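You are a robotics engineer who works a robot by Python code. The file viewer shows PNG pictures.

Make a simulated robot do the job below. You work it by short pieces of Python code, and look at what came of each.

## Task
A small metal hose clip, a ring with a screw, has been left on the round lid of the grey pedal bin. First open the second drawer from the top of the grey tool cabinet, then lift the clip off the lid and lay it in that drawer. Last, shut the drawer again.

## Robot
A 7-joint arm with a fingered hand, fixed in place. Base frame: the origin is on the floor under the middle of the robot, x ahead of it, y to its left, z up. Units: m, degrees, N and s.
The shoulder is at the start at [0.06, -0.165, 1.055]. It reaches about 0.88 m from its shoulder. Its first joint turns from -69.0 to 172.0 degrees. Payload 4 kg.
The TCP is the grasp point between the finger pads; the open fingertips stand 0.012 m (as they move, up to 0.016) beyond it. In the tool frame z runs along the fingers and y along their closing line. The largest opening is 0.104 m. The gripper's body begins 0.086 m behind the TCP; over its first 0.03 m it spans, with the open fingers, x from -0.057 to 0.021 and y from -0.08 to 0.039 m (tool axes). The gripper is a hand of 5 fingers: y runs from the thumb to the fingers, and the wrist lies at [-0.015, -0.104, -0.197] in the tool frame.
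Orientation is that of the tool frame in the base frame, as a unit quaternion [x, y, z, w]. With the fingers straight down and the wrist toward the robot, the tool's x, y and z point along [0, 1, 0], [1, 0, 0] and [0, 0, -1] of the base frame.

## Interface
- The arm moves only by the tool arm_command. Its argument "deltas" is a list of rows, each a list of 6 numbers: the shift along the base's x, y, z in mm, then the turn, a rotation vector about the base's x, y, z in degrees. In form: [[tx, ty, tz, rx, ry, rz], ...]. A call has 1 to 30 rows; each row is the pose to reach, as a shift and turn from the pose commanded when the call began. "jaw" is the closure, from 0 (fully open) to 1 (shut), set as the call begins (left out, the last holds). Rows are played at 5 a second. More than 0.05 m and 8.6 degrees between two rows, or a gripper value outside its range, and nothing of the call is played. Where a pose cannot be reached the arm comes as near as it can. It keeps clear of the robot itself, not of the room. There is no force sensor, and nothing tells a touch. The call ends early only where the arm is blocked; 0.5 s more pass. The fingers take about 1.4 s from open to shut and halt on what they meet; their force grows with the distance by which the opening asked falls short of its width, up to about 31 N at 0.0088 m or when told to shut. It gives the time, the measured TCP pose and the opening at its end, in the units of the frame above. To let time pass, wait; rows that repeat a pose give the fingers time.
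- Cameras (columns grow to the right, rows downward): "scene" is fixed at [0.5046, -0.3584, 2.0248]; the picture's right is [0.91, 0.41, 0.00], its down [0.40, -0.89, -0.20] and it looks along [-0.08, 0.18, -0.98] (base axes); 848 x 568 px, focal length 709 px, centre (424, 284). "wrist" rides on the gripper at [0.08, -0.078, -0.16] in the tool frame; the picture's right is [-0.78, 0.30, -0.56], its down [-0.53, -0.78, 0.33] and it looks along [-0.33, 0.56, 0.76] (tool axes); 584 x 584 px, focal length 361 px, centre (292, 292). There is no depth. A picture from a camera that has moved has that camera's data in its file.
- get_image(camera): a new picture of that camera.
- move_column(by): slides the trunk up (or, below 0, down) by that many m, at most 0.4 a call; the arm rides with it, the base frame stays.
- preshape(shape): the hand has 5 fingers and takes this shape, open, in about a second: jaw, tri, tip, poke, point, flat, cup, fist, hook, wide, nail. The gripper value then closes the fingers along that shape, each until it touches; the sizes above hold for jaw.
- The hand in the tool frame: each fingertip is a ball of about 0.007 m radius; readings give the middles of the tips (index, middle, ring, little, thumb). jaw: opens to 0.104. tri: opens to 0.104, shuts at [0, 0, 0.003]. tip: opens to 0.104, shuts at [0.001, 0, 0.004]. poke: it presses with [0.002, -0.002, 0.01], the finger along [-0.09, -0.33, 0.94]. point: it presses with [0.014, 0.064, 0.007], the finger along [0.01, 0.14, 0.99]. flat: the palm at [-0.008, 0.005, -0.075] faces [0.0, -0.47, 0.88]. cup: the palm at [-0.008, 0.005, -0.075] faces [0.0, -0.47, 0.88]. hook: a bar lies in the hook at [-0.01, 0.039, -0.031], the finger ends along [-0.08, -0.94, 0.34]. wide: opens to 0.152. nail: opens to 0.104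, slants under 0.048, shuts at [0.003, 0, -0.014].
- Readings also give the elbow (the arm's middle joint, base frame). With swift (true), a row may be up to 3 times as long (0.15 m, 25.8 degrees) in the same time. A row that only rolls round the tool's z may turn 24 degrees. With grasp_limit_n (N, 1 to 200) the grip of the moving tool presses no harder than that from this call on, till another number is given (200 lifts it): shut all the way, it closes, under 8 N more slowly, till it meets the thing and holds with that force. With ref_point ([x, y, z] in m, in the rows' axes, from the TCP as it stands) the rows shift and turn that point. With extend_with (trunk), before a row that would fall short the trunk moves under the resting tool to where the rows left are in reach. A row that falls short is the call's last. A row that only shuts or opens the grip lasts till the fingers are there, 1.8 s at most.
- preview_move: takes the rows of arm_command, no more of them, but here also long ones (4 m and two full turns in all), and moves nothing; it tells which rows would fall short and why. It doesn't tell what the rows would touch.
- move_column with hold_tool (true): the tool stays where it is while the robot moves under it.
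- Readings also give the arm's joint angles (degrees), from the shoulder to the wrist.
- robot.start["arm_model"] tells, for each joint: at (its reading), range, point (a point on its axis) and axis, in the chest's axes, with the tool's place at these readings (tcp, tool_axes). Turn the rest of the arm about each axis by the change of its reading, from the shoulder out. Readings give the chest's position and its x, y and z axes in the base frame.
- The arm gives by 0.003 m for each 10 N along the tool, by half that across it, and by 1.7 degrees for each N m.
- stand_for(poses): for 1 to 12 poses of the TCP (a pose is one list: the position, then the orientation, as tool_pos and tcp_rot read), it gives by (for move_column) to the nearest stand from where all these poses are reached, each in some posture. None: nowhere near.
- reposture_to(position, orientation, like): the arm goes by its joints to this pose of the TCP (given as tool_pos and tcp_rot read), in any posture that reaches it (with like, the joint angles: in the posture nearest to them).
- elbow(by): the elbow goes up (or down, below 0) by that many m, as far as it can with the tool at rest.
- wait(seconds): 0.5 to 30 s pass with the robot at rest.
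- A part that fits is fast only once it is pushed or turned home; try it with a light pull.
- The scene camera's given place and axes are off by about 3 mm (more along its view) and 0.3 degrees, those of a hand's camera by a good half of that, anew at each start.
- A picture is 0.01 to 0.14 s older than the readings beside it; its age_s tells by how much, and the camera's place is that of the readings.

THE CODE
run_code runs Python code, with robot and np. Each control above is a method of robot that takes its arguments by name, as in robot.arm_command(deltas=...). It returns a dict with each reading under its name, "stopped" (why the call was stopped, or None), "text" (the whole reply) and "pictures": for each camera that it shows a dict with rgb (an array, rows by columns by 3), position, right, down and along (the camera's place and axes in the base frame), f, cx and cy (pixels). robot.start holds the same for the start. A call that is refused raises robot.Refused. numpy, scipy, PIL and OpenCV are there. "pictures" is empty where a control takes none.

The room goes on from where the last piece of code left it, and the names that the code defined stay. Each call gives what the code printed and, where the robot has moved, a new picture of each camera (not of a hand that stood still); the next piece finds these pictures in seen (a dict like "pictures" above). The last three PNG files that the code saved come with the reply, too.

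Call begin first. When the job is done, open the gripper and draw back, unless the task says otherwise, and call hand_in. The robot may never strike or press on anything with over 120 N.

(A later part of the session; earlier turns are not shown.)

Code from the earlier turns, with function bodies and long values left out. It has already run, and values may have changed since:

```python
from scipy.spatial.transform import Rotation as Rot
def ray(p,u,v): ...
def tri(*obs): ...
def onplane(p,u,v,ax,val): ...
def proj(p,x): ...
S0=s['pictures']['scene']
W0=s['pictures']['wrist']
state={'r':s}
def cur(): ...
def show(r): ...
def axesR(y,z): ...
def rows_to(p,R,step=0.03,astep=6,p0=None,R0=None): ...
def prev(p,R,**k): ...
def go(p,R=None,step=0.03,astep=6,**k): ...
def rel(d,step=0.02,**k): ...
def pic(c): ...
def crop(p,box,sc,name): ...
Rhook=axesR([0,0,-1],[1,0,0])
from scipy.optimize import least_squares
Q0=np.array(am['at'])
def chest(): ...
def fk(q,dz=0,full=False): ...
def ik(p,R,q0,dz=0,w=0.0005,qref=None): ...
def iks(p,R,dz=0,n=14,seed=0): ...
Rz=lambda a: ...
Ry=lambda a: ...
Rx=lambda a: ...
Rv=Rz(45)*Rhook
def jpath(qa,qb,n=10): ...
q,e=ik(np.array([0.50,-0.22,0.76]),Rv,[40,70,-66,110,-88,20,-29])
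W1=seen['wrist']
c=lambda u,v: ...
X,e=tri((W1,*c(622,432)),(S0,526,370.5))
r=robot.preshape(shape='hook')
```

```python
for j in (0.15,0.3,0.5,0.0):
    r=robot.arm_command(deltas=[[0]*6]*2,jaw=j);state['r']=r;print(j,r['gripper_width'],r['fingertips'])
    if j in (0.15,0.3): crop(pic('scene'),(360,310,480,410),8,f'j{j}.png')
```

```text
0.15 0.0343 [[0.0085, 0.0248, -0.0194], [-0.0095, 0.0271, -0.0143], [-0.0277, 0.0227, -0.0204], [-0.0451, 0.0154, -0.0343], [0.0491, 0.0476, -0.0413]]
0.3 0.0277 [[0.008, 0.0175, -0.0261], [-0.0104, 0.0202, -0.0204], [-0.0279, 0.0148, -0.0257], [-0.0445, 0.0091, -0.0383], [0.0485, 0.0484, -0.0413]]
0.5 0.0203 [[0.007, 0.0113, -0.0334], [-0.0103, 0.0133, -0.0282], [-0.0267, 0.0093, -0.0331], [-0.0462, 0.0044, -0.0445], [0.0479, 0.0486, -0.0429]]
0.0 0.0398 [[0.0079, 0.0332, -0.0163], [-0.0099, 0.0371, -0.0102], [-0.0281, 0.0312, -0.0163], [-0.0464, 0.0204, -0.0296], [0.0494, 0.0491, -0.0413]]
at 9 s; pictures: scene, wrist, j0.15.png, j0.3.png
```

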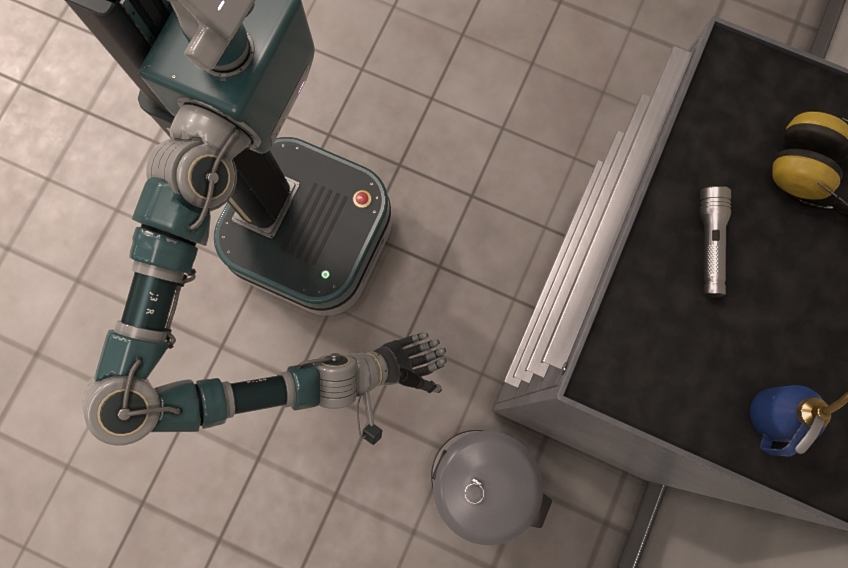

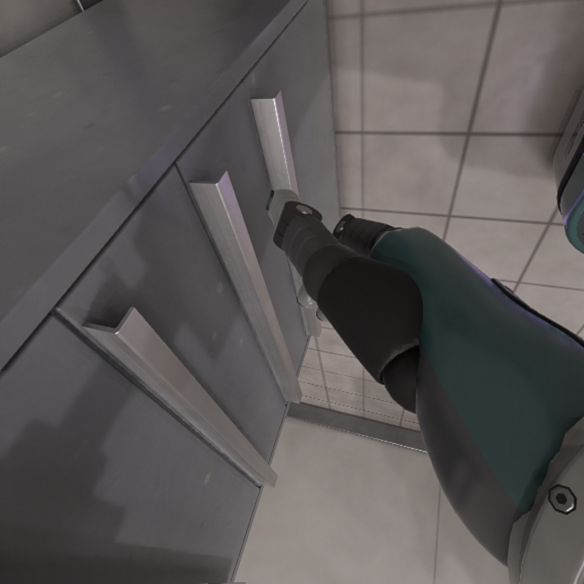

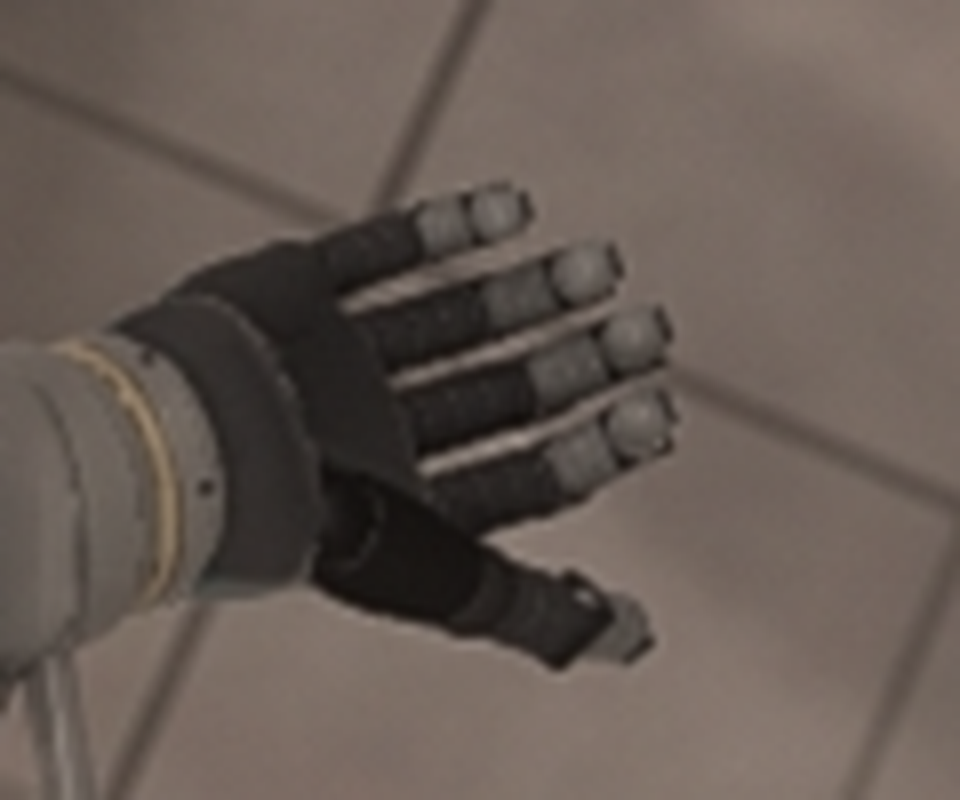

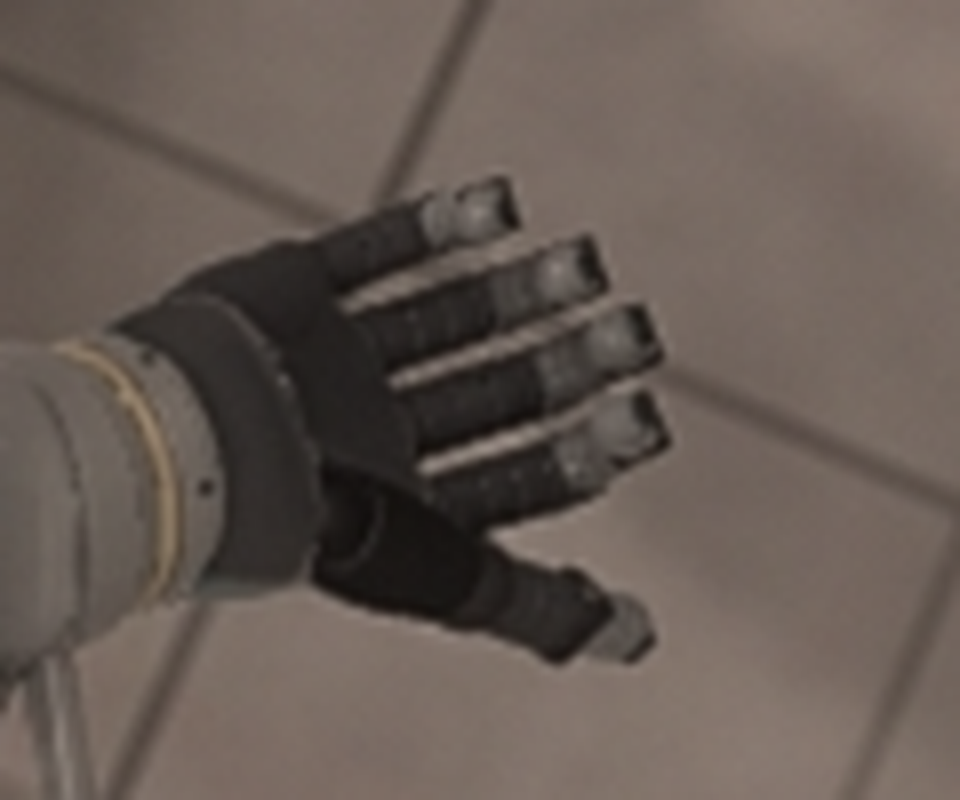

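```python
r=robot.arm_command(deltas=[[0]*6]*2,jaw=0.2);state['r']=r;T=np.array(r['fingertips']);print(T)
for yaw in (-8,-12,-15):
  for roll in (-10,):
    R=Rz(yaw)*Rx(roll)*Rhook
    print(yaw,roll);print(R.apply(T).T)
Rp=Rz(-12)*Rx(-10)*Rhook
for dz in (0,0.12,0.22):
    print('dz',dz)
    for x in (0.667,0.39):
        o=iks([x,-0.05,0.765],Rp,dz,n=8);print()
```

```text
[[ 0.0078  0.023  -0.0217]
 [-0.0095  0.0253 -0.0157]
 [-0.0283  0.0203 -0.0223]
 [-0.0459  0.0129 -0.0356]
 [ 0.0495  0.0484 -0.0422]]
-8 -10
[[-0.0231 -0.0149 -0.0187 -0.0293 -0.0497]
 [-0.0085  0.0071  0.0272  0.0475 -0.0507]
 [-0.0213 -0.0266 -0.0249 -0.0207 -0.0391]]
-12 -10
[[-0.0237 -0.0143 -0.0168 -0.0259 -0.0532]
 [-0.0069  0.0081  0.0284  0.0494 -0.0471]
 [-0.0213 -0.0266 -0.0249 -0.0207 -0.0391]]
-15 -10
[[-0.024  -0.0139 -0.0152 -0.0233 -0.0556]
 [-0.0057  0.0089  0.0293  0.0507 -0.0443]
 [-0.0213 -0.0266 -0.0249 -0.0207 -0.0391]]
dz 0
29 [  52.   18.  -71.   89.    1.  -86. -110.] elbow [ 0.32 -0.26  0.86] wrist [0.48 0.02 0.87]
21 [  27.   -2.  -31.   89.  -29.  -78. -143.] elbow [ 0.23 -0.14  0.76] wrist [0.48 0.02 0.87]
10 [ 29.   1. -35.  89. 154.  80.  40.] elbow [ 0.24 -0.16  0.76] wrist [0.48 0.02 0.87]
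6 [  20.  -17.  -15.   89.  -41.  -68. -158.] elbow [ 0.19 -0.06  0.76] wrist [0.48 0.02 0.87]
5 [ 20. -18. -14.  89. 138.  67.  21.] elbow [ 0.19 -0.06  0.76] wrist [0.48 0.02 0.87]
1 [  70.   20.  -96.   89. -163.   84.   88.] elbow [ 0.37 -0.27  0.94] wrist [0.48 0.02 0.87]

12 [ -14.    2.  -46.  132.  -55.  -87. -144.] elbow [-0.01 -0.17  0.72] wrist [0.2  0.02 0.87]
12 [ -1.  13. -57. 132. 133. 101.  47.] elbow [ 0.06 -0.23  0.72] wrist [0.2  0.02 0.87]
12 [-18.  -1. -44. 132. 124.  83.  33.] elbow [-0.03 -0.15  0.73] wrist [0.2  0.02 0.87]
7 [   7.   17.  -64.  132.  -42. -108. -126.] elbow [ 0.11 -0.25  0.73] wrist [0.2  0.02 0.87]
1 [  85.    5. -131.  132. -145.  114.  144.] elbow [ 0.4  -0.19  1.01] wrist [0.2  0.02 0.87]
1 [  16.   21.  -72.  132.  -35. -114. -118.] elbow [ 0.16 -0.27  0.74] wrist [0.2  0.02 0.87]

dz 0.12
36 [  41.   13.  -69.   73.  -12.  -72. -106.] elbow [ 0.29 -0.22  0.93] wrist [0.48 0.02 0.87]
22 [  24.   -1.  -35.   73.  -34.  -63. -129.] elbow [ 0.21 -0.15  0.87] wrist [0.48 0.02 0.87]
18 [ 24.  -1. -35.  73. 146.  63.  51.] elbow [ 0.21 -0.15  0.87] wrist [0.48 0.02 0.87]
6 [  17.  -17.  -10.   73.  -49.  -50. -146.] elbow [ 0.17 -0.06  0.87] wrist [0.48 0.02 0.87]
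2 [  16.  -21.   -5.   73.  -53.  -47. -149.] elbow [ 0.17 -0.04  0.88] wrist [0.48 0.02 0.87]
1 [  16.  -22.   -4.   73.  -53.  -46. -150.] elbow [ 0.17 -0.04  0.88] wrist [0.48 0.02 0.87]

29 [  -8.   16.  -55.  115.  -49.  -84. -117.] elbow [ 0.03 -0.24  0.84] wrist [0.2  0.02 0.87]
27 [ -2.  19. -61. 115. 134.  88.  67.] elbow [ 0.06 -0.26  0.85] wrist [0.2  0.02 0.87]
26 [ -21.    3.  -40.  115.  -58.  -68. -129.] elbow [-0.05 -0.17  0.85] wrist [0.2  0.02 0.87]
19 [-27.  -4. -33. 115. 119.  60.  46.] elbow [-0.08 -0.13  0.86] wrist [0.2  0.02 0.87]
17 [  12.   24.  -76.  115.  -36.  -98. -101.] elbow [ 0.13 -0.29  0.86] wrist [0.2  0.02 0.87]
6 [ -34.  -17.  -24.  115.  -64.  -46. -143.] elbow [-0.1  -0.06  0.89] wrist [0.2  0.02 0.87]

dz 0.22
28 [ 40.   5. -75.  49. -17. -58. -93.] elbow [ 0.28 -0.18  1.01] wrist [0.48 0.02 0.87]
20 [ 27.  -3. -40.  49. 139.  50.  70.] elbow [ 0.23 -0.14  0.98] wrist [0.48 0.02 0.87]
19 [  26.   -4.  -38.   49.  -43.  -49. -111.] elbow [ 0.22 -0.13  0.98] wrist [0.48 0.02 0.87]
17 [  24.   -6.  -31.   49.  -48.  -47. -115.] elbow [ 0.22 -0.12  0.97] wrist [0.48 0.02 0.87]
1 [  21.  -22.    5.   49.  -74.  -32. -127.] elbow [ 0.19 -0.04  0.99] wrist [0.48 0.02 0.87]
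1 [  21.  -22.    5.   49.  -74.  -32. -127.] elbow [ 0.19 -0.04  0.99] wrist [0.48 0.02 0.87]

38 [  -7.   15.  -56.   96.  -52.  -73. -102.] elbow [ 0.03 -0.24  0.94] wrist [0.2  0.02 0.87]
36 [ -9.  13. -52.  96. 125.  70.  75.] elbow [ 0.02 -0.23  0.94] wrist [0.2  0.02 0.87]
29 [  9.  21. -77.  96. -39. -86. -90.] elbow [ 0.12 -0.27  0.95] wrist [0.2  0.02 0.87]
8 [-29. -15. -18.  96. 105.  37.  57.] elbow [-0.08 -0.07  0.98] wrist [0.2  0.02 0.87]
5 [ -30.  -18.  -16.   96.  -77.  -34. -125.] elbow [-0.08 -0.06  0.99] wrist [0.2  0.02 0.87]
1 [ -31.  -22.  -12.   96.  -79.  -30. -126.] elbow [-0.08 -0.04  0.99] wrist [0.2  0.02 0.87]
at 10 s; pictures: scene, wrist
```

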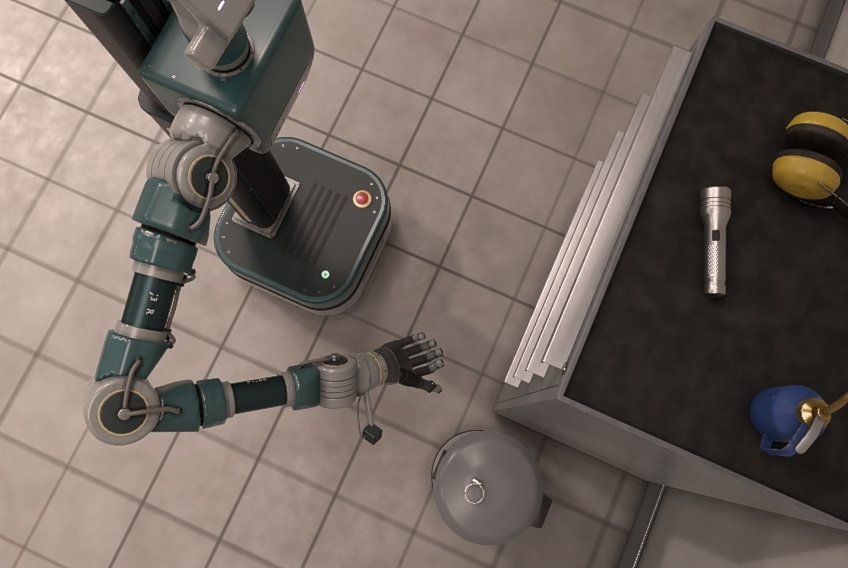

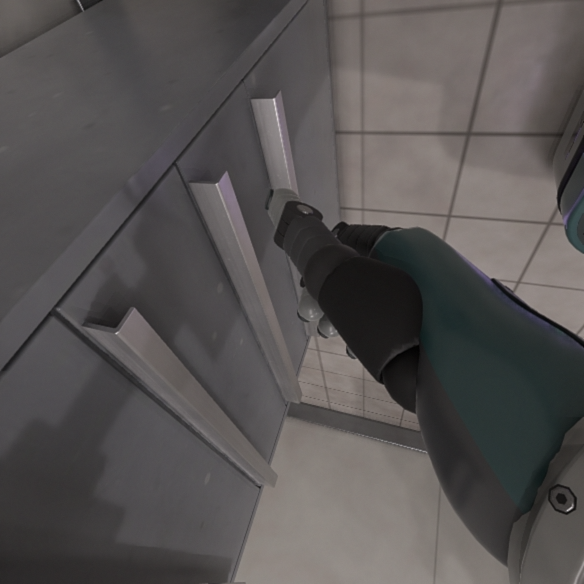

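```python
Rp=Rz(-15)*Rx(-10)*Rhook
r=robot.move_column(by=0.18);show(r)
prev([0.57,-0.06,0.742],Rp)
```

```text
{'time': 13.4, 'stopped': None, 'tool_pos': [0.5011, -0.221, 0.9397], 'tcp_rot': [-0.653, 0.271, -0.27, 0.654], 'gripper_width': 0.0317, 'joint angles': [37.2, 82.1, -68.5, 115.0, -80.4, 14.4, -34.7], 'elbow': [0.1065, -0.4996, 1.181], 'trunk travel left (down, up)': [-0.73, 0.18]}
every row is in reach
fingertips at the last pose, as now bent (base frame): [[0.545, -0.065, 0.721], [0.555, -0.05, 0.716], [0.554, -0.03, 0.718], [0.545, -0.008, 0.721], [0.514, -0.103, 0.704]]
at 13 s; pictures: scene, wrist
```

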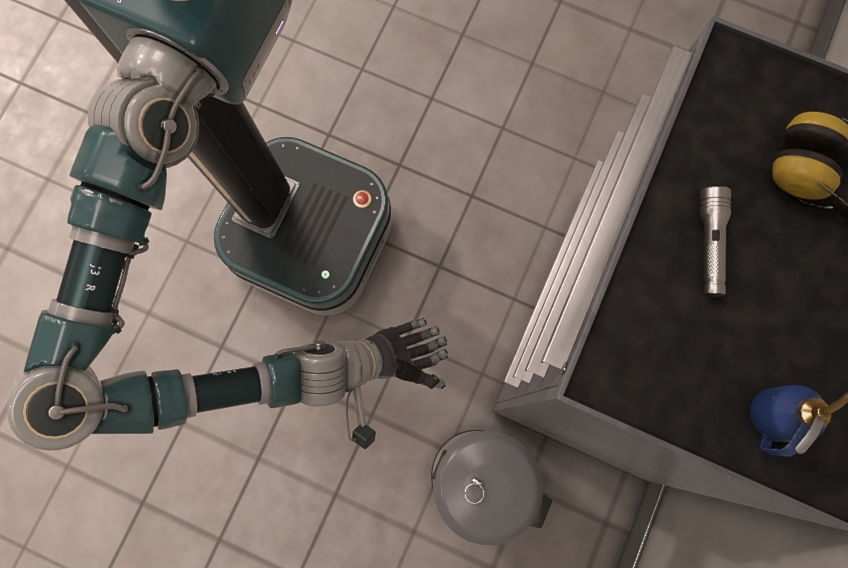

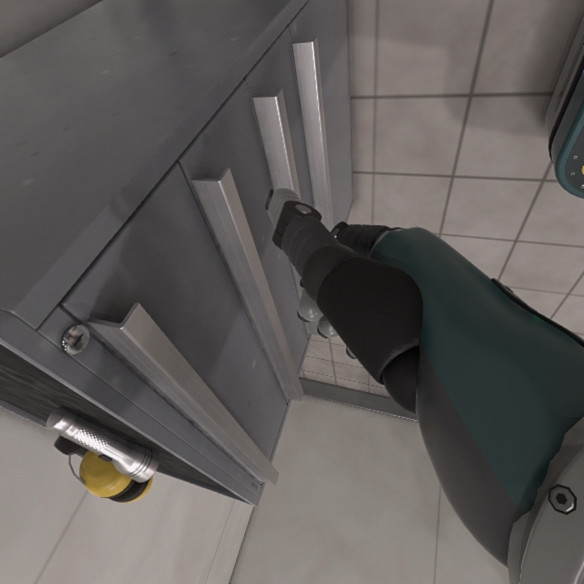

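```python
W2=seen['wrist']
def tips():
    r=state['r'];p,R=cur();return p+R.apply(np.array(r['fingertips']))
go([0.58,-0.06,0.742],Rp);print(tips())
```

```text
{'time': 19.4, 'stopped': None, 'tool_pos': [0.5787, -0.0588, 0.7422], 'tcp_rot': [0.48, -0.522, 0.594, -0.379], 'gripper_width': 0.0317, 'joint angles': [52.4, 14.0, -108.9, 75.0, 2.3, -78.4, -70.8], 'elbow': [0.3194, -0.2284, 1.0273], 'trunk travel left (down, up)': [-0.73, 0.18]}
[[ 0.5546 -0.0645  0.7211]
 [ 0.5646 -0.05    0.7157]
 [ 0.5632 -0.0295  0.7174]
 [ 0.5552 -0.0081  0.7217]
 [ 0.5234 -0.1027  0.7034]]
at 19 s; pictures: scene, wrist
```

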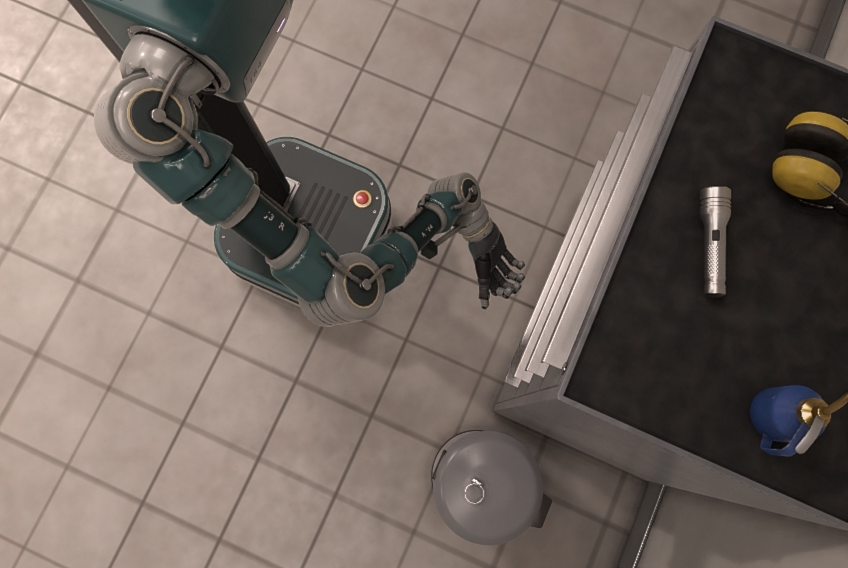

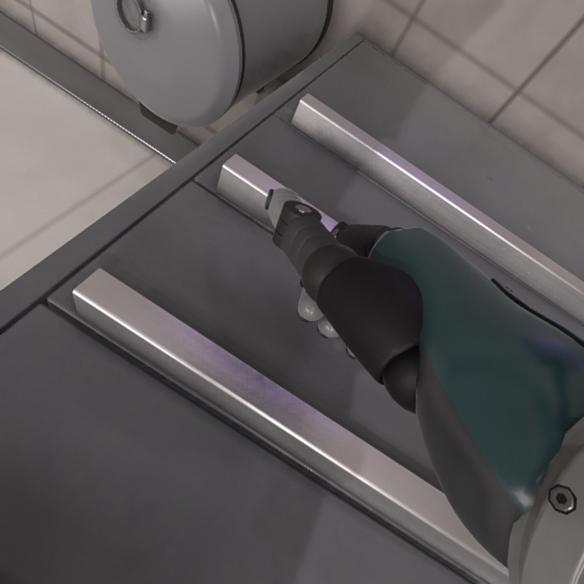

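```python
W3=seen['wrist']
crop(W3,(40,240,160,340),8,'a.png');crop(W3,(90,0,190,70),10,'b.png')
print(tri((W3,73.5,290.5),(W1,*c(622,432))))
print(tri((W3,73.5,290.5),(W1,*c(622,432)),(W2,124,326)))
print('lipbot',tri((W3,100.5,269),(W1,*c(760,218)),(W2,138,303)))
print('root',tri((W3,77,313),(W1,*c(338,375))))
print('clip',tri((W3,132,12),(S0,474.5,493.5)))
```

```text
(array([ 0.6362, -0.1868,  0.7539]), [0.0001, 0.0001])
(array([ 0.641 , -0.1747,  0.8086]), [0.0535, 0.0559, 0.1083])
lipbot (array([ 0.6414, -0.1735,  0.7857]), [0.0514, 0.057, 0.1066])
root (array([ 0.668 , -0.188 ,  0.7548]), [0.0004, 0.0004])
clip (array([ 0.6724, -0.4456,  0.3888]), [0.0048, 0.0048])
at 19 s; pictures: a.png, b.png
```

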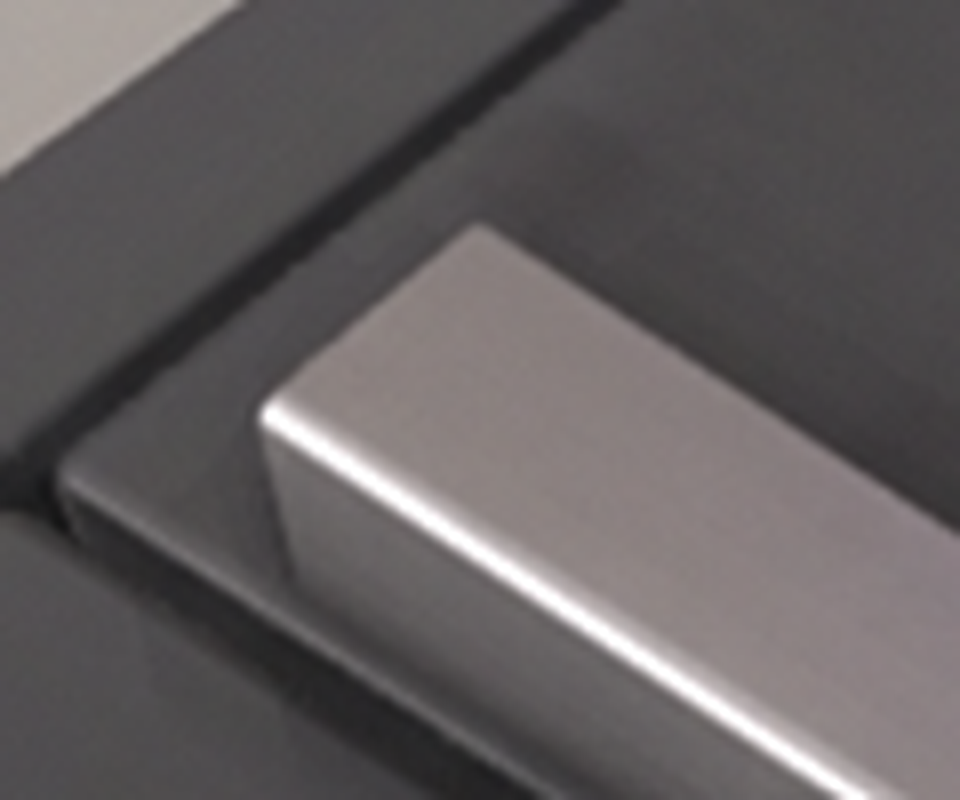

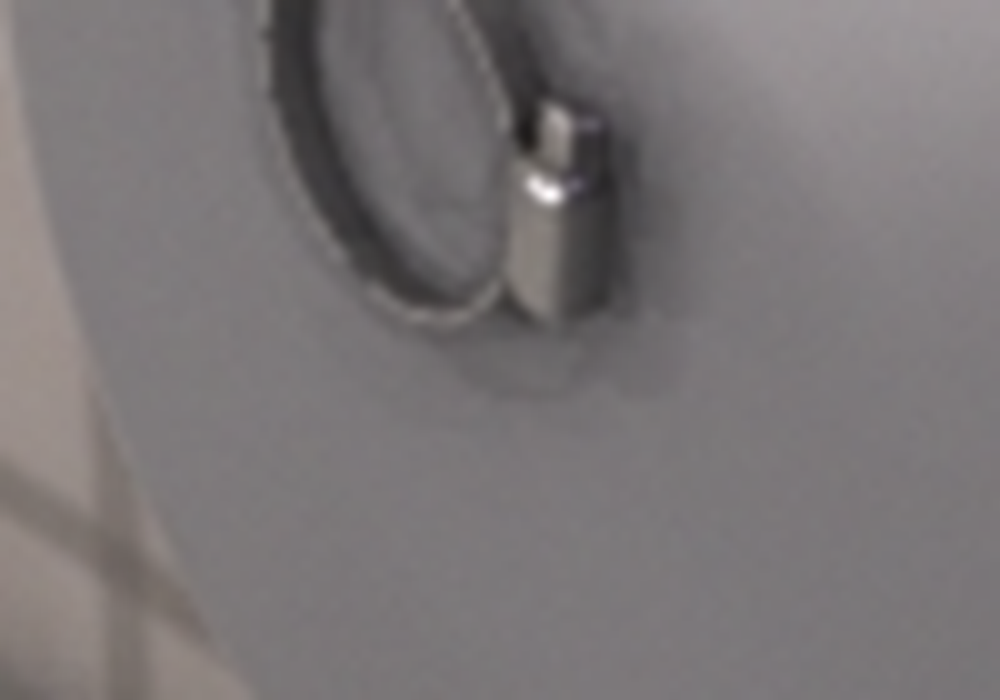

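```python
crop(W2,(180,20,330,200),6,'a.png');crop(W3,(200,80,330,200),8,'b.png');crop(S0,(495,340,575,420),12,'c.png')
```

```text
at 19 s; pictures: a.png, b.png, c.png
```

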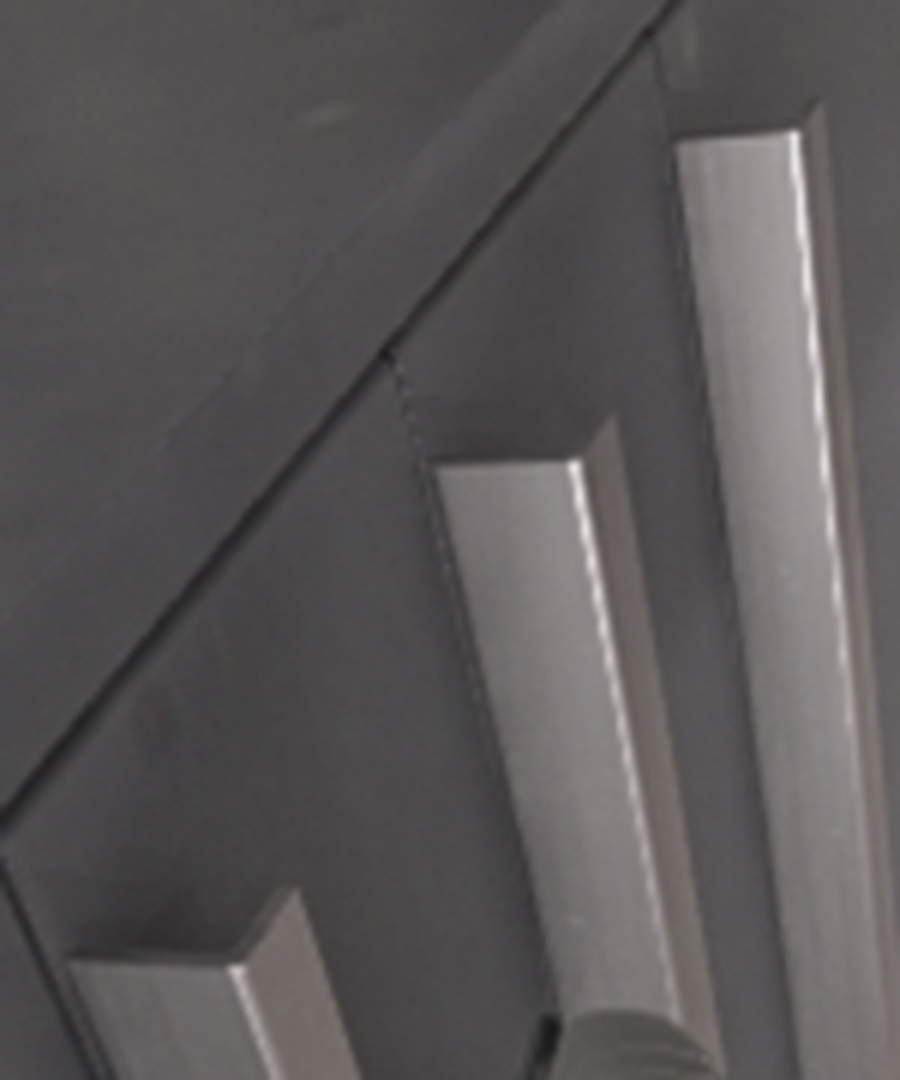

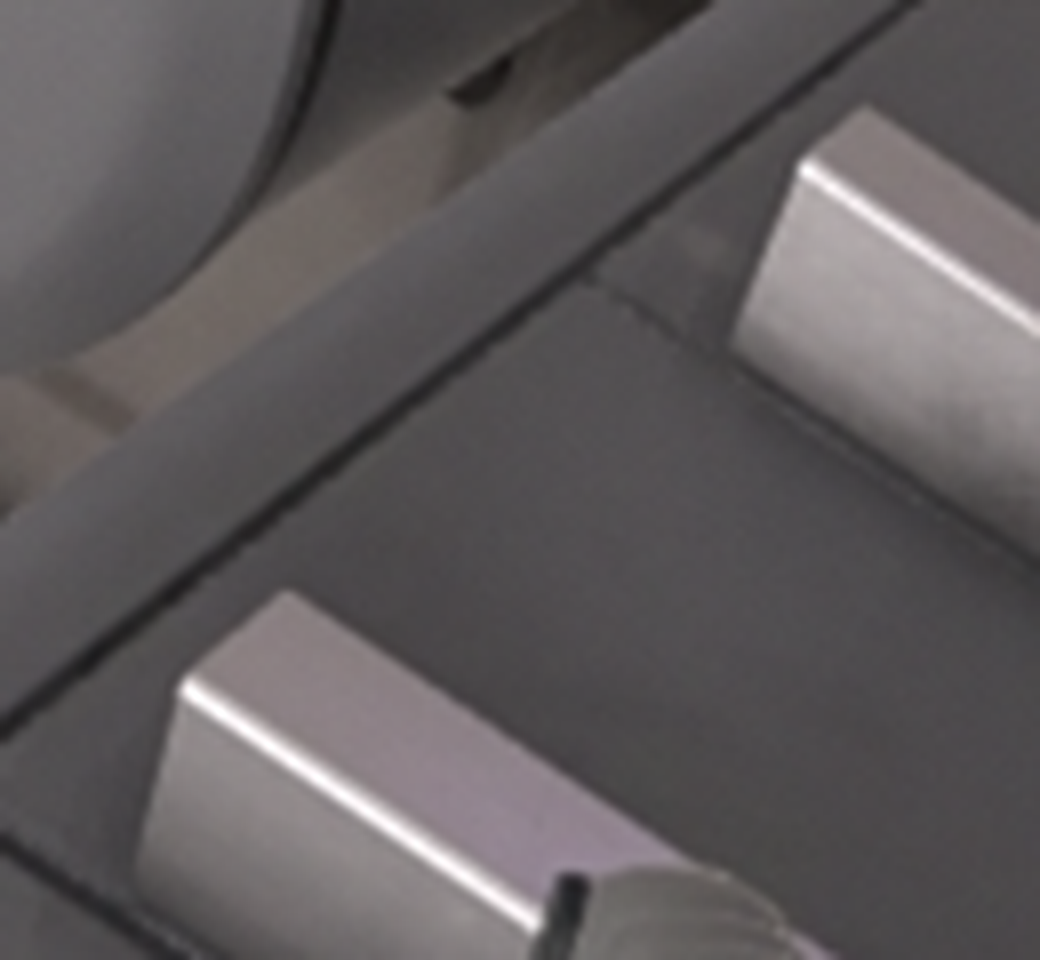

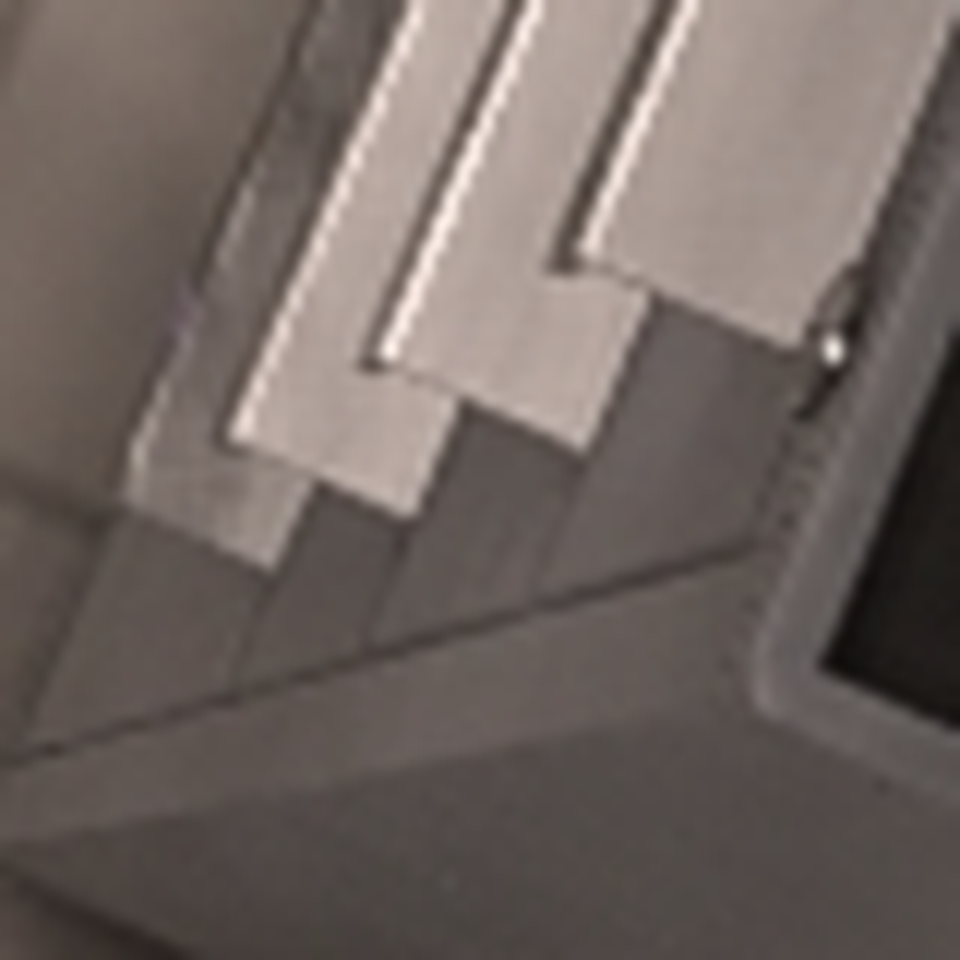

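```python
def fixcam(p,d):
    B=np.c_[p['right'],p['down'],p['along']];q=dict(p)
    q['position']=np.array(p['position'])+B@d[:3];B2=B@Rot.from_rotvec(d[3:]).as_matrix()
    q['right'],q['down'],q['along']=B2.T;return q
a2=lambda u,v:(W2,180+u/6,20+v/6);a3=lambda u,v:(W3,200+u/8,80+v/8);a3b=lambda u,v:(W3,40+u/8,240+v/8)
as0=lambda u,v:(S0,495+u/12,340+v/12);a1=lambda u,v:(W1,40+u/8,280+v/8);a1b=lambda u,v:(W1,160+u/7,80+v/7)
OBS={'h2':[a1(620,428),a2(236,965),a3b(262,410),as0(382,360)],
'h2root':[a1(338,375),a2(68,958),a3b(297,590),as0(582,455)],
'h2lip':[a1(760,218),a2(298,888),a3b(480,222)],
'h3':[a1b(398,728),a2(574,460),a3(182,683),as0(232,440)],
'h3root':[a1b(197,718),a2(436,465),a3(137,882),as0(410,520)],
'h3lip':[a1b(470,632),a2(613,415),a3(288,590)],
'h4':[a1b(797,131),a2(795,131),a3(803,165),as0(125,497),(W0,299.5,388.5)],
'h4root':[a1b(636,138),a2(677,143),a3(732,345),as0(270,572)],
'h2L':[(S0,642.3,94),(W0,27.5,59)],'h3L':[(S0,617.7,131),(W0,28.5,171.5)],'h4L':[(S0,597.7,160.3),(W0,28.5,233.5)]}
def bundle(OBS):
    names=list(OBS);X0=np.array([tri(*OBS[n])[0] for n in names])
    def f(x):
        dw,ds=x[:6],x[6:12];X=x[12:].reshape(-1,3);res=[]
        for n,Xi in zip(names,X):
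            for p,u,v in OBS[n]:
                res+=list((proj(fixcam(p,ds if p['f']>500 else dw),Xi)-[u,v])/0.7)
        return np.r_[res,dw[:3]/0.002,dw[3:]/0.003,ds[:3]/0.004,ds[3:]/0.005]
    r=least_squares(f,np.r_[np.zeros(12),X0.ravel()],x_scale=0.002)
    print('rms',np.sqrt(np.mean(r.fun**2)),'dw',r.x[:6],'ds',r.x[6:12])
    X=r.x[12:].reshape(-1,3)
    for n,a,b in zip(names,X,X0):print(n,a,b)
    return r.x[:6],r.x[6:12]
DW,DS=bundle(OBS)
```

```text
rms 0.48032123196493104 dw [-0.0028 -0.0021 -0.0011 -0.0009 -0.0004  0.0032] ds [ 0.0015 -0.0001 -0.0006  0.0008  0.0038 -0.    ]
h2 [ 0.6379 -0.1918  0.754 ] [ 0.6344 -0.1907  0.7546]
h2root [ 0.6698 -0.1923  0.7548] [ 0.6662 -0.1912  0.7554]
h2lip [ 0.6373 -0.1917  0.7308] [ 0.6362 -0.1878  0.7304]
h3 [ 0.6383 -0.1914  0.5784] [ 0.6346 -0.191   0.5806]
h3root [ 0.6711 -0.191   0.5778] [ 0.667  -0.1906  0.5802]
h3lip [ 0.6372 -0.191   0.5555] [ 0.6363 -0.1879  0.5549]
h4 [ 0.639  -0.1907  0.4018] [ 0.6354 -0.1908  0.4071]
h4root [ 0.6705 -0.1904  0.4025] [ 0.6663 -0.1906  0.4067]
h2L [0.6367 0.3912 0.754 ] [0.6301 0.3833 0.7601]
h3L [0.6367 0.3904 0.58  ] [0.6296 0.3816 0.5897]
h4L [0.6357 0.3899 0.4075] [0.6285 0.3804 0.42  ]
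at 19 s; pictures: none, as the robot has not moved
```

```python
go([0.60,-0.06,0.736],Rp)
go([0.66,-0.06,0.736],Rp,step=0.012);print(tips())
go([0.673,-0.06,0.736],Rp,step=0.005);print(tips());print(state['r']['fingertips'])
```

```text
{'time': 20.2, 'stopped': None, 'tool_pos': [0.599, -0.0577, 0.7371], 'tcp_rot': [0.477, -0.519, 0.598, -0.381], 'gripper_width': 0.0317, 'joint angles': [52.4, 12.2, -108.4, 69.3, 2.3, -74.8, -71.4], 'elbow': [0.3206, -0.2182, 1.024], 'trunk travel left (down, up)': [-0.73, 0.18]}
{'time': 21.7, 'stopped': None, 'tool_pos': [0.6621, -0.0616, 0.7353], 'tcp_rot': [0.476, -0.522, 0.597, -0.38], 'gripper_width': 0.0317, 'joint angles': [53.7, 7.3, -105.9, 54.3, 5.2, -64.1, -75.8], 'elbow': [0.3329, -0.191, 1.0274], 'trunk travel left (down, up)': [-0.73, 0.18]}
[[ 0.6381 -0.0672  0.7139]
 [ 0.6483 -0.0527  0.7087]
 [ 0.647  -0.0322  0.7104]
 [ 0.639  -0.0108  0.7147]
 [ 0.607  -0.1052  0.6959]]
{'time': 22.7, 'stopped': None, 'tool_pos': [0.6735, -0.0611, 0.7358], 'tcp_rot': [0.476, -0.523, 0.596, -0.38], 'gripper_width': 0.0317, 'joint angles': [53.8, 5.7, -105.5, 50.6, 5.9, -61.9, -76.8], 'elbow': [0.3314, -0.1796, 1.0291], 'trunk travel left (down, up)': [-0.73, 0.18]}
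[[ 0.6495 -0.0666  0.7145]
 [ 0.6597 -0.0521  0.7093]
 [ 0.6584 -0.0317  0.711 ]
 [ 0.6504 -0.0102  0.7153]
 [ 0.6183 -0.1046  0.6964]]
[[0.0078, 0.023, -0.0217], [-0.0095, 0.0253, -0.0157], [-0.0283, 0.0203, -0.0223], [-0.0459, 0.0129, -0.0356], [0.0489, 0.0484, -0.0419]]
at 23 s; pictures: scene, wrist
```

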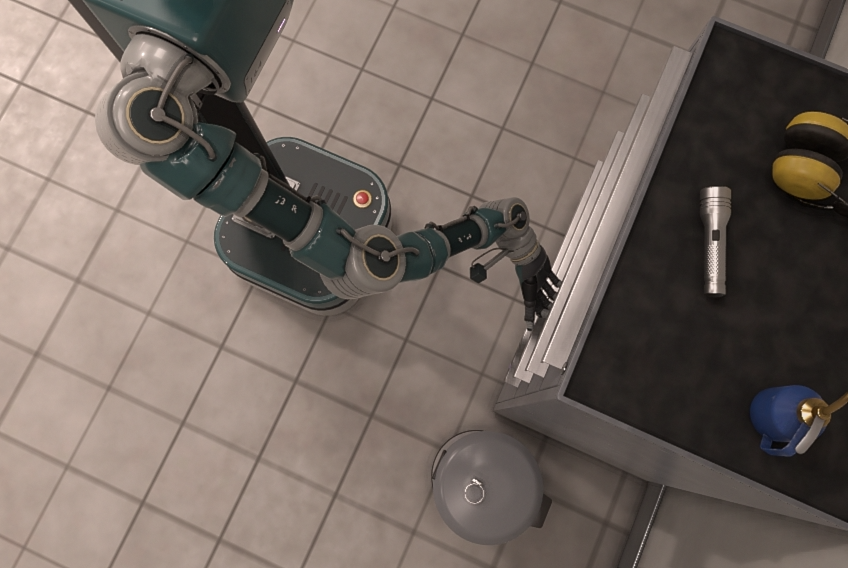

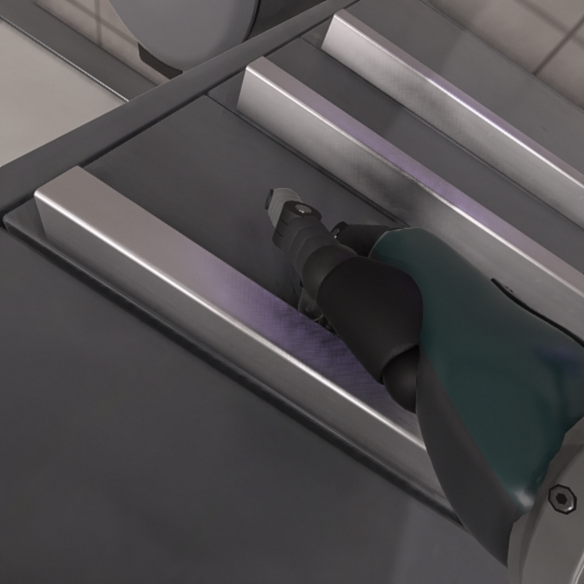

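```python
W4=seen['wrist']
print('pred',[proj(fixcam(W4,DW),x) for x in ([0.6379,-0.1918,0.754],[0.6373,-0.1917,0.7308],[0.6698,-0.1923,0.7548])])
rel([0,0,0.025],step=0.004);print(tips());print(state['r']['fingertips'])
```

```text
pred [array([ 36.4137, 196.4544]), array([ 79.9334, 169.1846]), array([ 48.1147, 243.0176])]
{'time': 24.6, 'stopped': None, 'tool_pos': [0.6734, -0.0606, 0.7599], 'tcp_rot': [0.477, -0.522, 0.596, -0.381], 'gripper_width': 0.0317, 'joint angles': [56.8, 8.4, -106.2, 57.6, 8.1, -65.6, -77.5], 'elbow': [0.3422, -0.1966, 1.0444], 'trunk travel left (down, up)': [-0.73, 0.18]}
[[ 0.6494 -0.0662  0.7386]
 [ 0.6595 -0.0517  0.7333]
 [ 0.6582 -0.0312  0.7351]
 [ 0.6501 -0.0098  0.7393]
 [ 0.6183 -0.1043  0.7205]]
[[0.0078, 0.023, -0.0217], [-0.0095, 0.0253, -0.0157], [-0.0283, 0.0203, -0.0223], [-0.0459, 0.0129, -0.0356], [0.0489, 0.0484, -0.0419]]
at 25 s; pictures: scene, wrist
```

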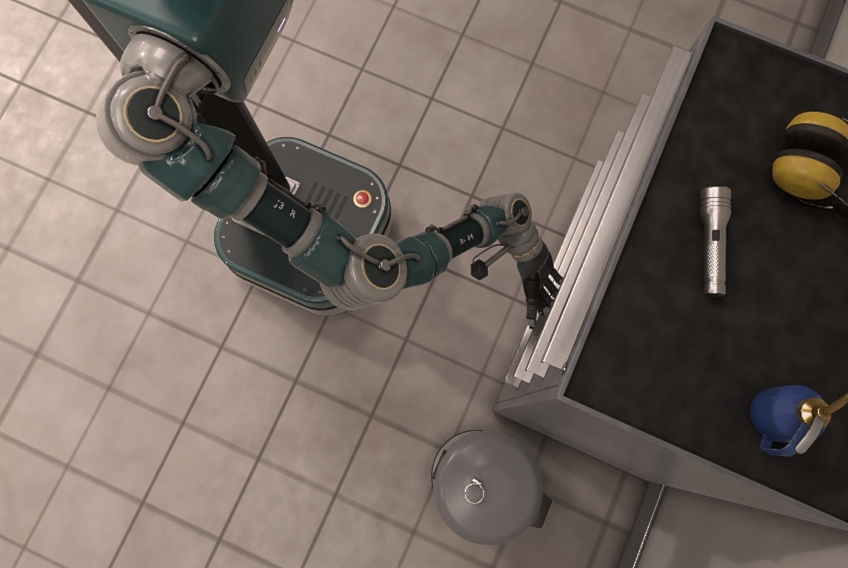

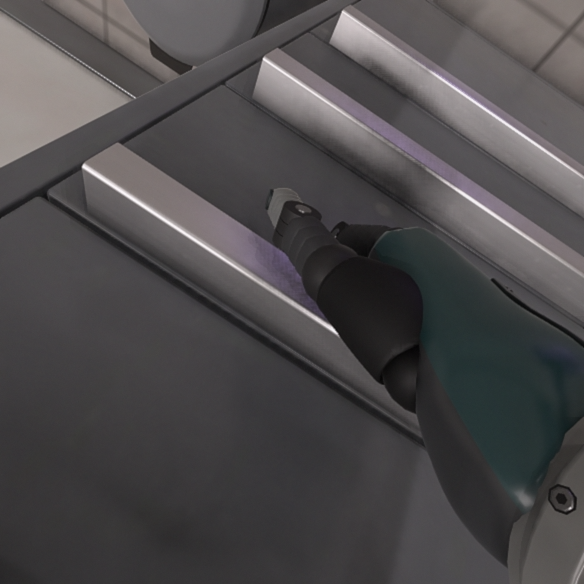

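```python
rel([0,0,0.003],step=0.003)
rel([-0.03,0,0],step=0.003);print(tips());print(state['r']['fingertips'])
```

```text
{'time': 25.1, 'stopped': None, 'tool_pos': [0.6731, -0.0587, 0.7638], 'tcp_rot': [0.477, -0.522, 0.595, -0.381], 'gripper_width': 0.0318, 'joint angles': [57.1, 8.7, -106.0, 58.2, 8.3, -65.9, -77.7], 'elbow': [0.3439, -0.1969, 1.0476], 'trunk travel left (down, up)': [-0.73, 0.18]}
{'time': 27.6, 'stopped': None, 'tool_pos': [0.6428, -0.0615, 0.7632], 'tcp_rot': [0.476, -0.52, 0.598, -0.382], 'gripper_width': 0.0317, 'joint angles': [56.3, 11.6, -106.7, 66.2, 6.0, -71.2, -75.2], 'elbow': [0.3385, -0.2181, 1.0444], 'trunk travel left (down, up)': [-0.73, 0.18]}
[[ 0.6183 -0.0666  0.7418]
 [ 0.6291 -0.0527  0.7365]
 [ 0.6277 -0.0322  0.7382]
 [ 0.6188 -0.0121  0.7431]
 [ 0.588  -0.1053  0.7237]]
[[0.0074, 0.0229, -0.0225], [-0.0095, 0.0253, -0.0157], [-0.0283, 0.0203, -0.0223], [-0.0443, 0.0124, -0.0361], [0.0489, 0.0484, -0.0419]]
at 28 s; pictures: scene, wrist
```

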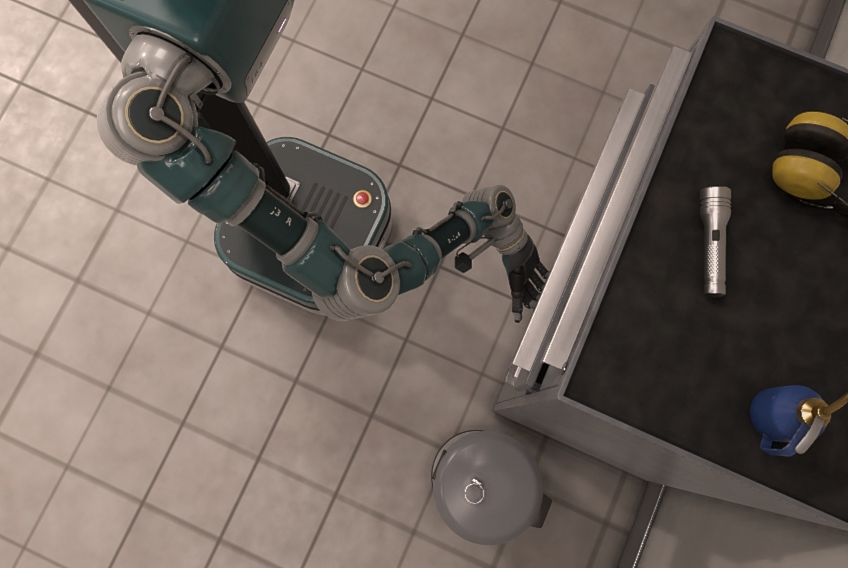

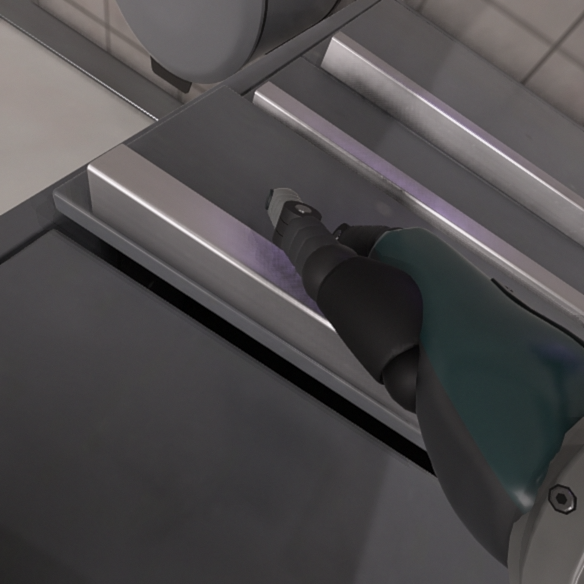

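```python
print(robot.preview_move(deltas=[[-10.*i,0,0,0,0,0] for i in range(1,28)])['text'])
rel([-0.17,0,0],step=0.008);print(tips());print(state['r']['fingertips'])
```

```text
every row is in reach
fingertips at the last pose, as now bent (base frame): [[0.348, -0.066, 0.742], [0.358, -0.051, 0.737], [0.357, -0.032, 0.739], [0.348, -0.011, 0.744], [0.317, -0.105, 0.725]]
{'time': 32.4, 'stopped': None, 'tool_pos': [0.4752, -0.0608, 0.7639], 'tcp_rot': [0.474, -0.521, 0.598, -0.381], 'gripper_width': 0.0322, 'joint angles': [49.1, 19.2, -112.5, 95.1, -3.1, -95.1, -65.6], 'elbow': [0.2988, -0.2611, 1.014], 'trunk travel left (down, up)': [-0.73, 0.18]}
[[ 0.4512 -0.0664  0.7423]
 [ 0.4615 -0.0518  0.7372]
 [ 0.4602 -0.0314  0.7389]
 [ 0.4524 -0.0096  0.7428]
 [ 0.4202 -0.1043  0.7242]]
[[0.0079, 0.0231, -0.0218], [-0.0095, 0.0253, -0.0157], [-0.0283, 0.0203, -0.0223], [-0.0463, 0.0132, -0.0356], [0.0489, 0.0484, -0.0419]]
at 32 s; pictures: scene, wrist
```

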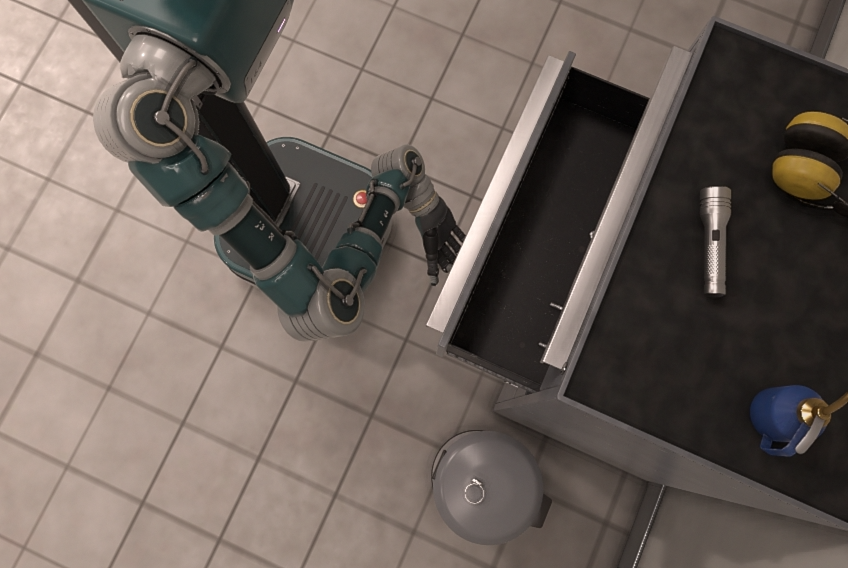

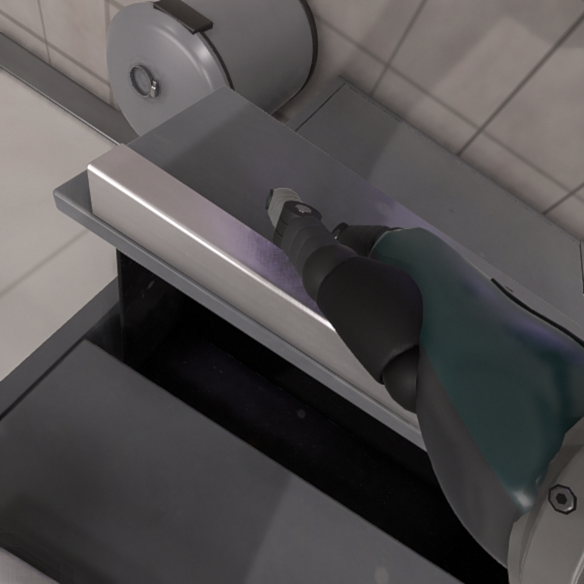

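```python
W5=seen['wrist']
def camgap():
    r=state['r'];p,R,pts=fk(r['joint angles'],0,True);cpos=p+R.apply([0.08,-0.078,-0.16]);a,b=pts[3],pts[5]
    t=np.clip((cpos-a)@(b-a)/((b-a)@(b-a)),0,1);return np.linalg.norm(cpos-a-t*(b-a))
print(camgap())
r=robot.elbow(by=-0.05);show(r);print(camgap(),r['fingertips'])
rel([-0.04,0,0],step=0.005);print(tips());print(state['r']['fingertips'],camgap())
```

```text
0.057874889273517645
{'time': 33.6, 'stopped': None, 'tool_pos': [0.4751, -0.0607, 0.7636], 'tcp_rot': [0.476, -0.521, 0.598, -0.381], 'gripper_width': 0.0318, 'joint angles': [35.2, 22.2, -94.5, 95.0, -16.1, -92.7, -79.5], 'elbow': [0.2428, -0.2765, 0.9696], 'trunk travel left (down, up)': [-0.73, 0.18]}
0.05010265093847645 [[0.0079, 0.0231, -0.0218], [-0.0095, 0.0253, -0.0157], [-0.0283, 0.0203, -0.0223], [-0.0449, 0.0132, -0.0358], [0.0489, 0.0484, -0.0419]]
{'time': 35.8, 'stopped': None, 'tool_pos': [0.4347, -0.0607, 0.7638], 'tcp_rot': [0.475, -0.521, 0.599, -0.38], 'gripper_width': 0.0324, 'joint angles': [32.3, 23.2, -96.5, 99.4, -19.2, -97.1, -78.0], 'elbow': [0.2305, -0.2814, 0.9619], 'trunk travel left (down, up)': [-0.73, 0.18]}
[[ 0.4104 -0.0652  0.7431]
 [ 0.421  -0.0518  0.7371]
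 [ 0.4197 -0.0314  0.7388]
 [ 0.4127 -0.0119  0.7422]
 [ 0.3796 -0.1043  0.7243]]
[[0.007, 0.0221, -0.0224], [-0.0095, 0.0253, -0.0157], [-0.0283, 0.0203, -0.0223], [-0.0444, 0.0139, -0.0342], [0.0489, 0.0484, -0.0419]] 0.04451858654247958
at 36 s; pictures: scene, wrist
```

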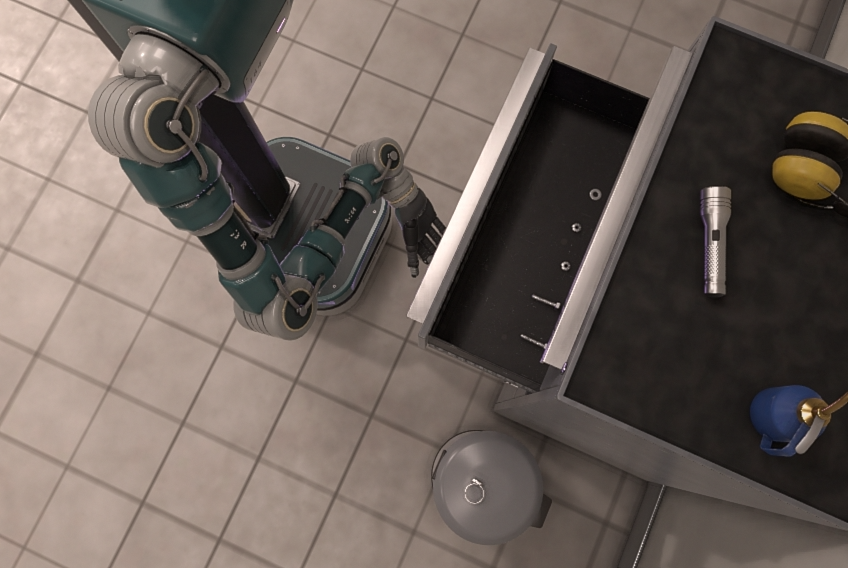

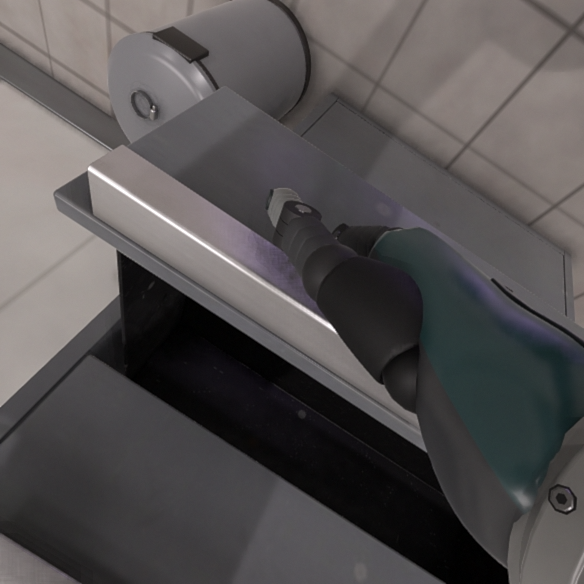

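```python
W6=seen['wrist']
def camgap(q=None):
    q=state['r']['joint angles'] if q is None else q
    p,R,pts=fk(q,0,True);cpos=p+R.apply([0.08,-0.078,-0.16]);a,b=pts[4],pts[5]
    t=np.clip((cpos-a)@(b-a)/((b-a)@(b-a)),-0.5,1);return np.linalg.norm(cpos-a-t*(b-a))
print(camgap())
r=robot.elbow(by=0.08);show(r);print(camgap(),r['fingertips'])
```

```text
0.03853580934600916
{'time': 37.3, 'stopped': None, 'tool_pos': [0.4335, -0.0618, 0.7636], 'tcp_rot': [0.476, -0.52, 0.598, -0.381], 'gripper_width': 0.032, 'joint angles': [57.1, 13.5, -128.2, 99.7, 6.7, -100.2, -50.8], 'elbow': [0.3325, -0.2291, 1.0412], 'trunk travel left (down, up)': [-0.73, 0.18]}
0.06701982578409843 [[0.007, 0.0223, -0.022], [-0.0095, 0.0253, -0.0157], [-0.0283, 0.0203, -0.0223], [-0.0444, 0.0139, -0.0342], [0.0489, 0.0484, -0.0419]]
at 37 s; pictures: scene, wrist
```

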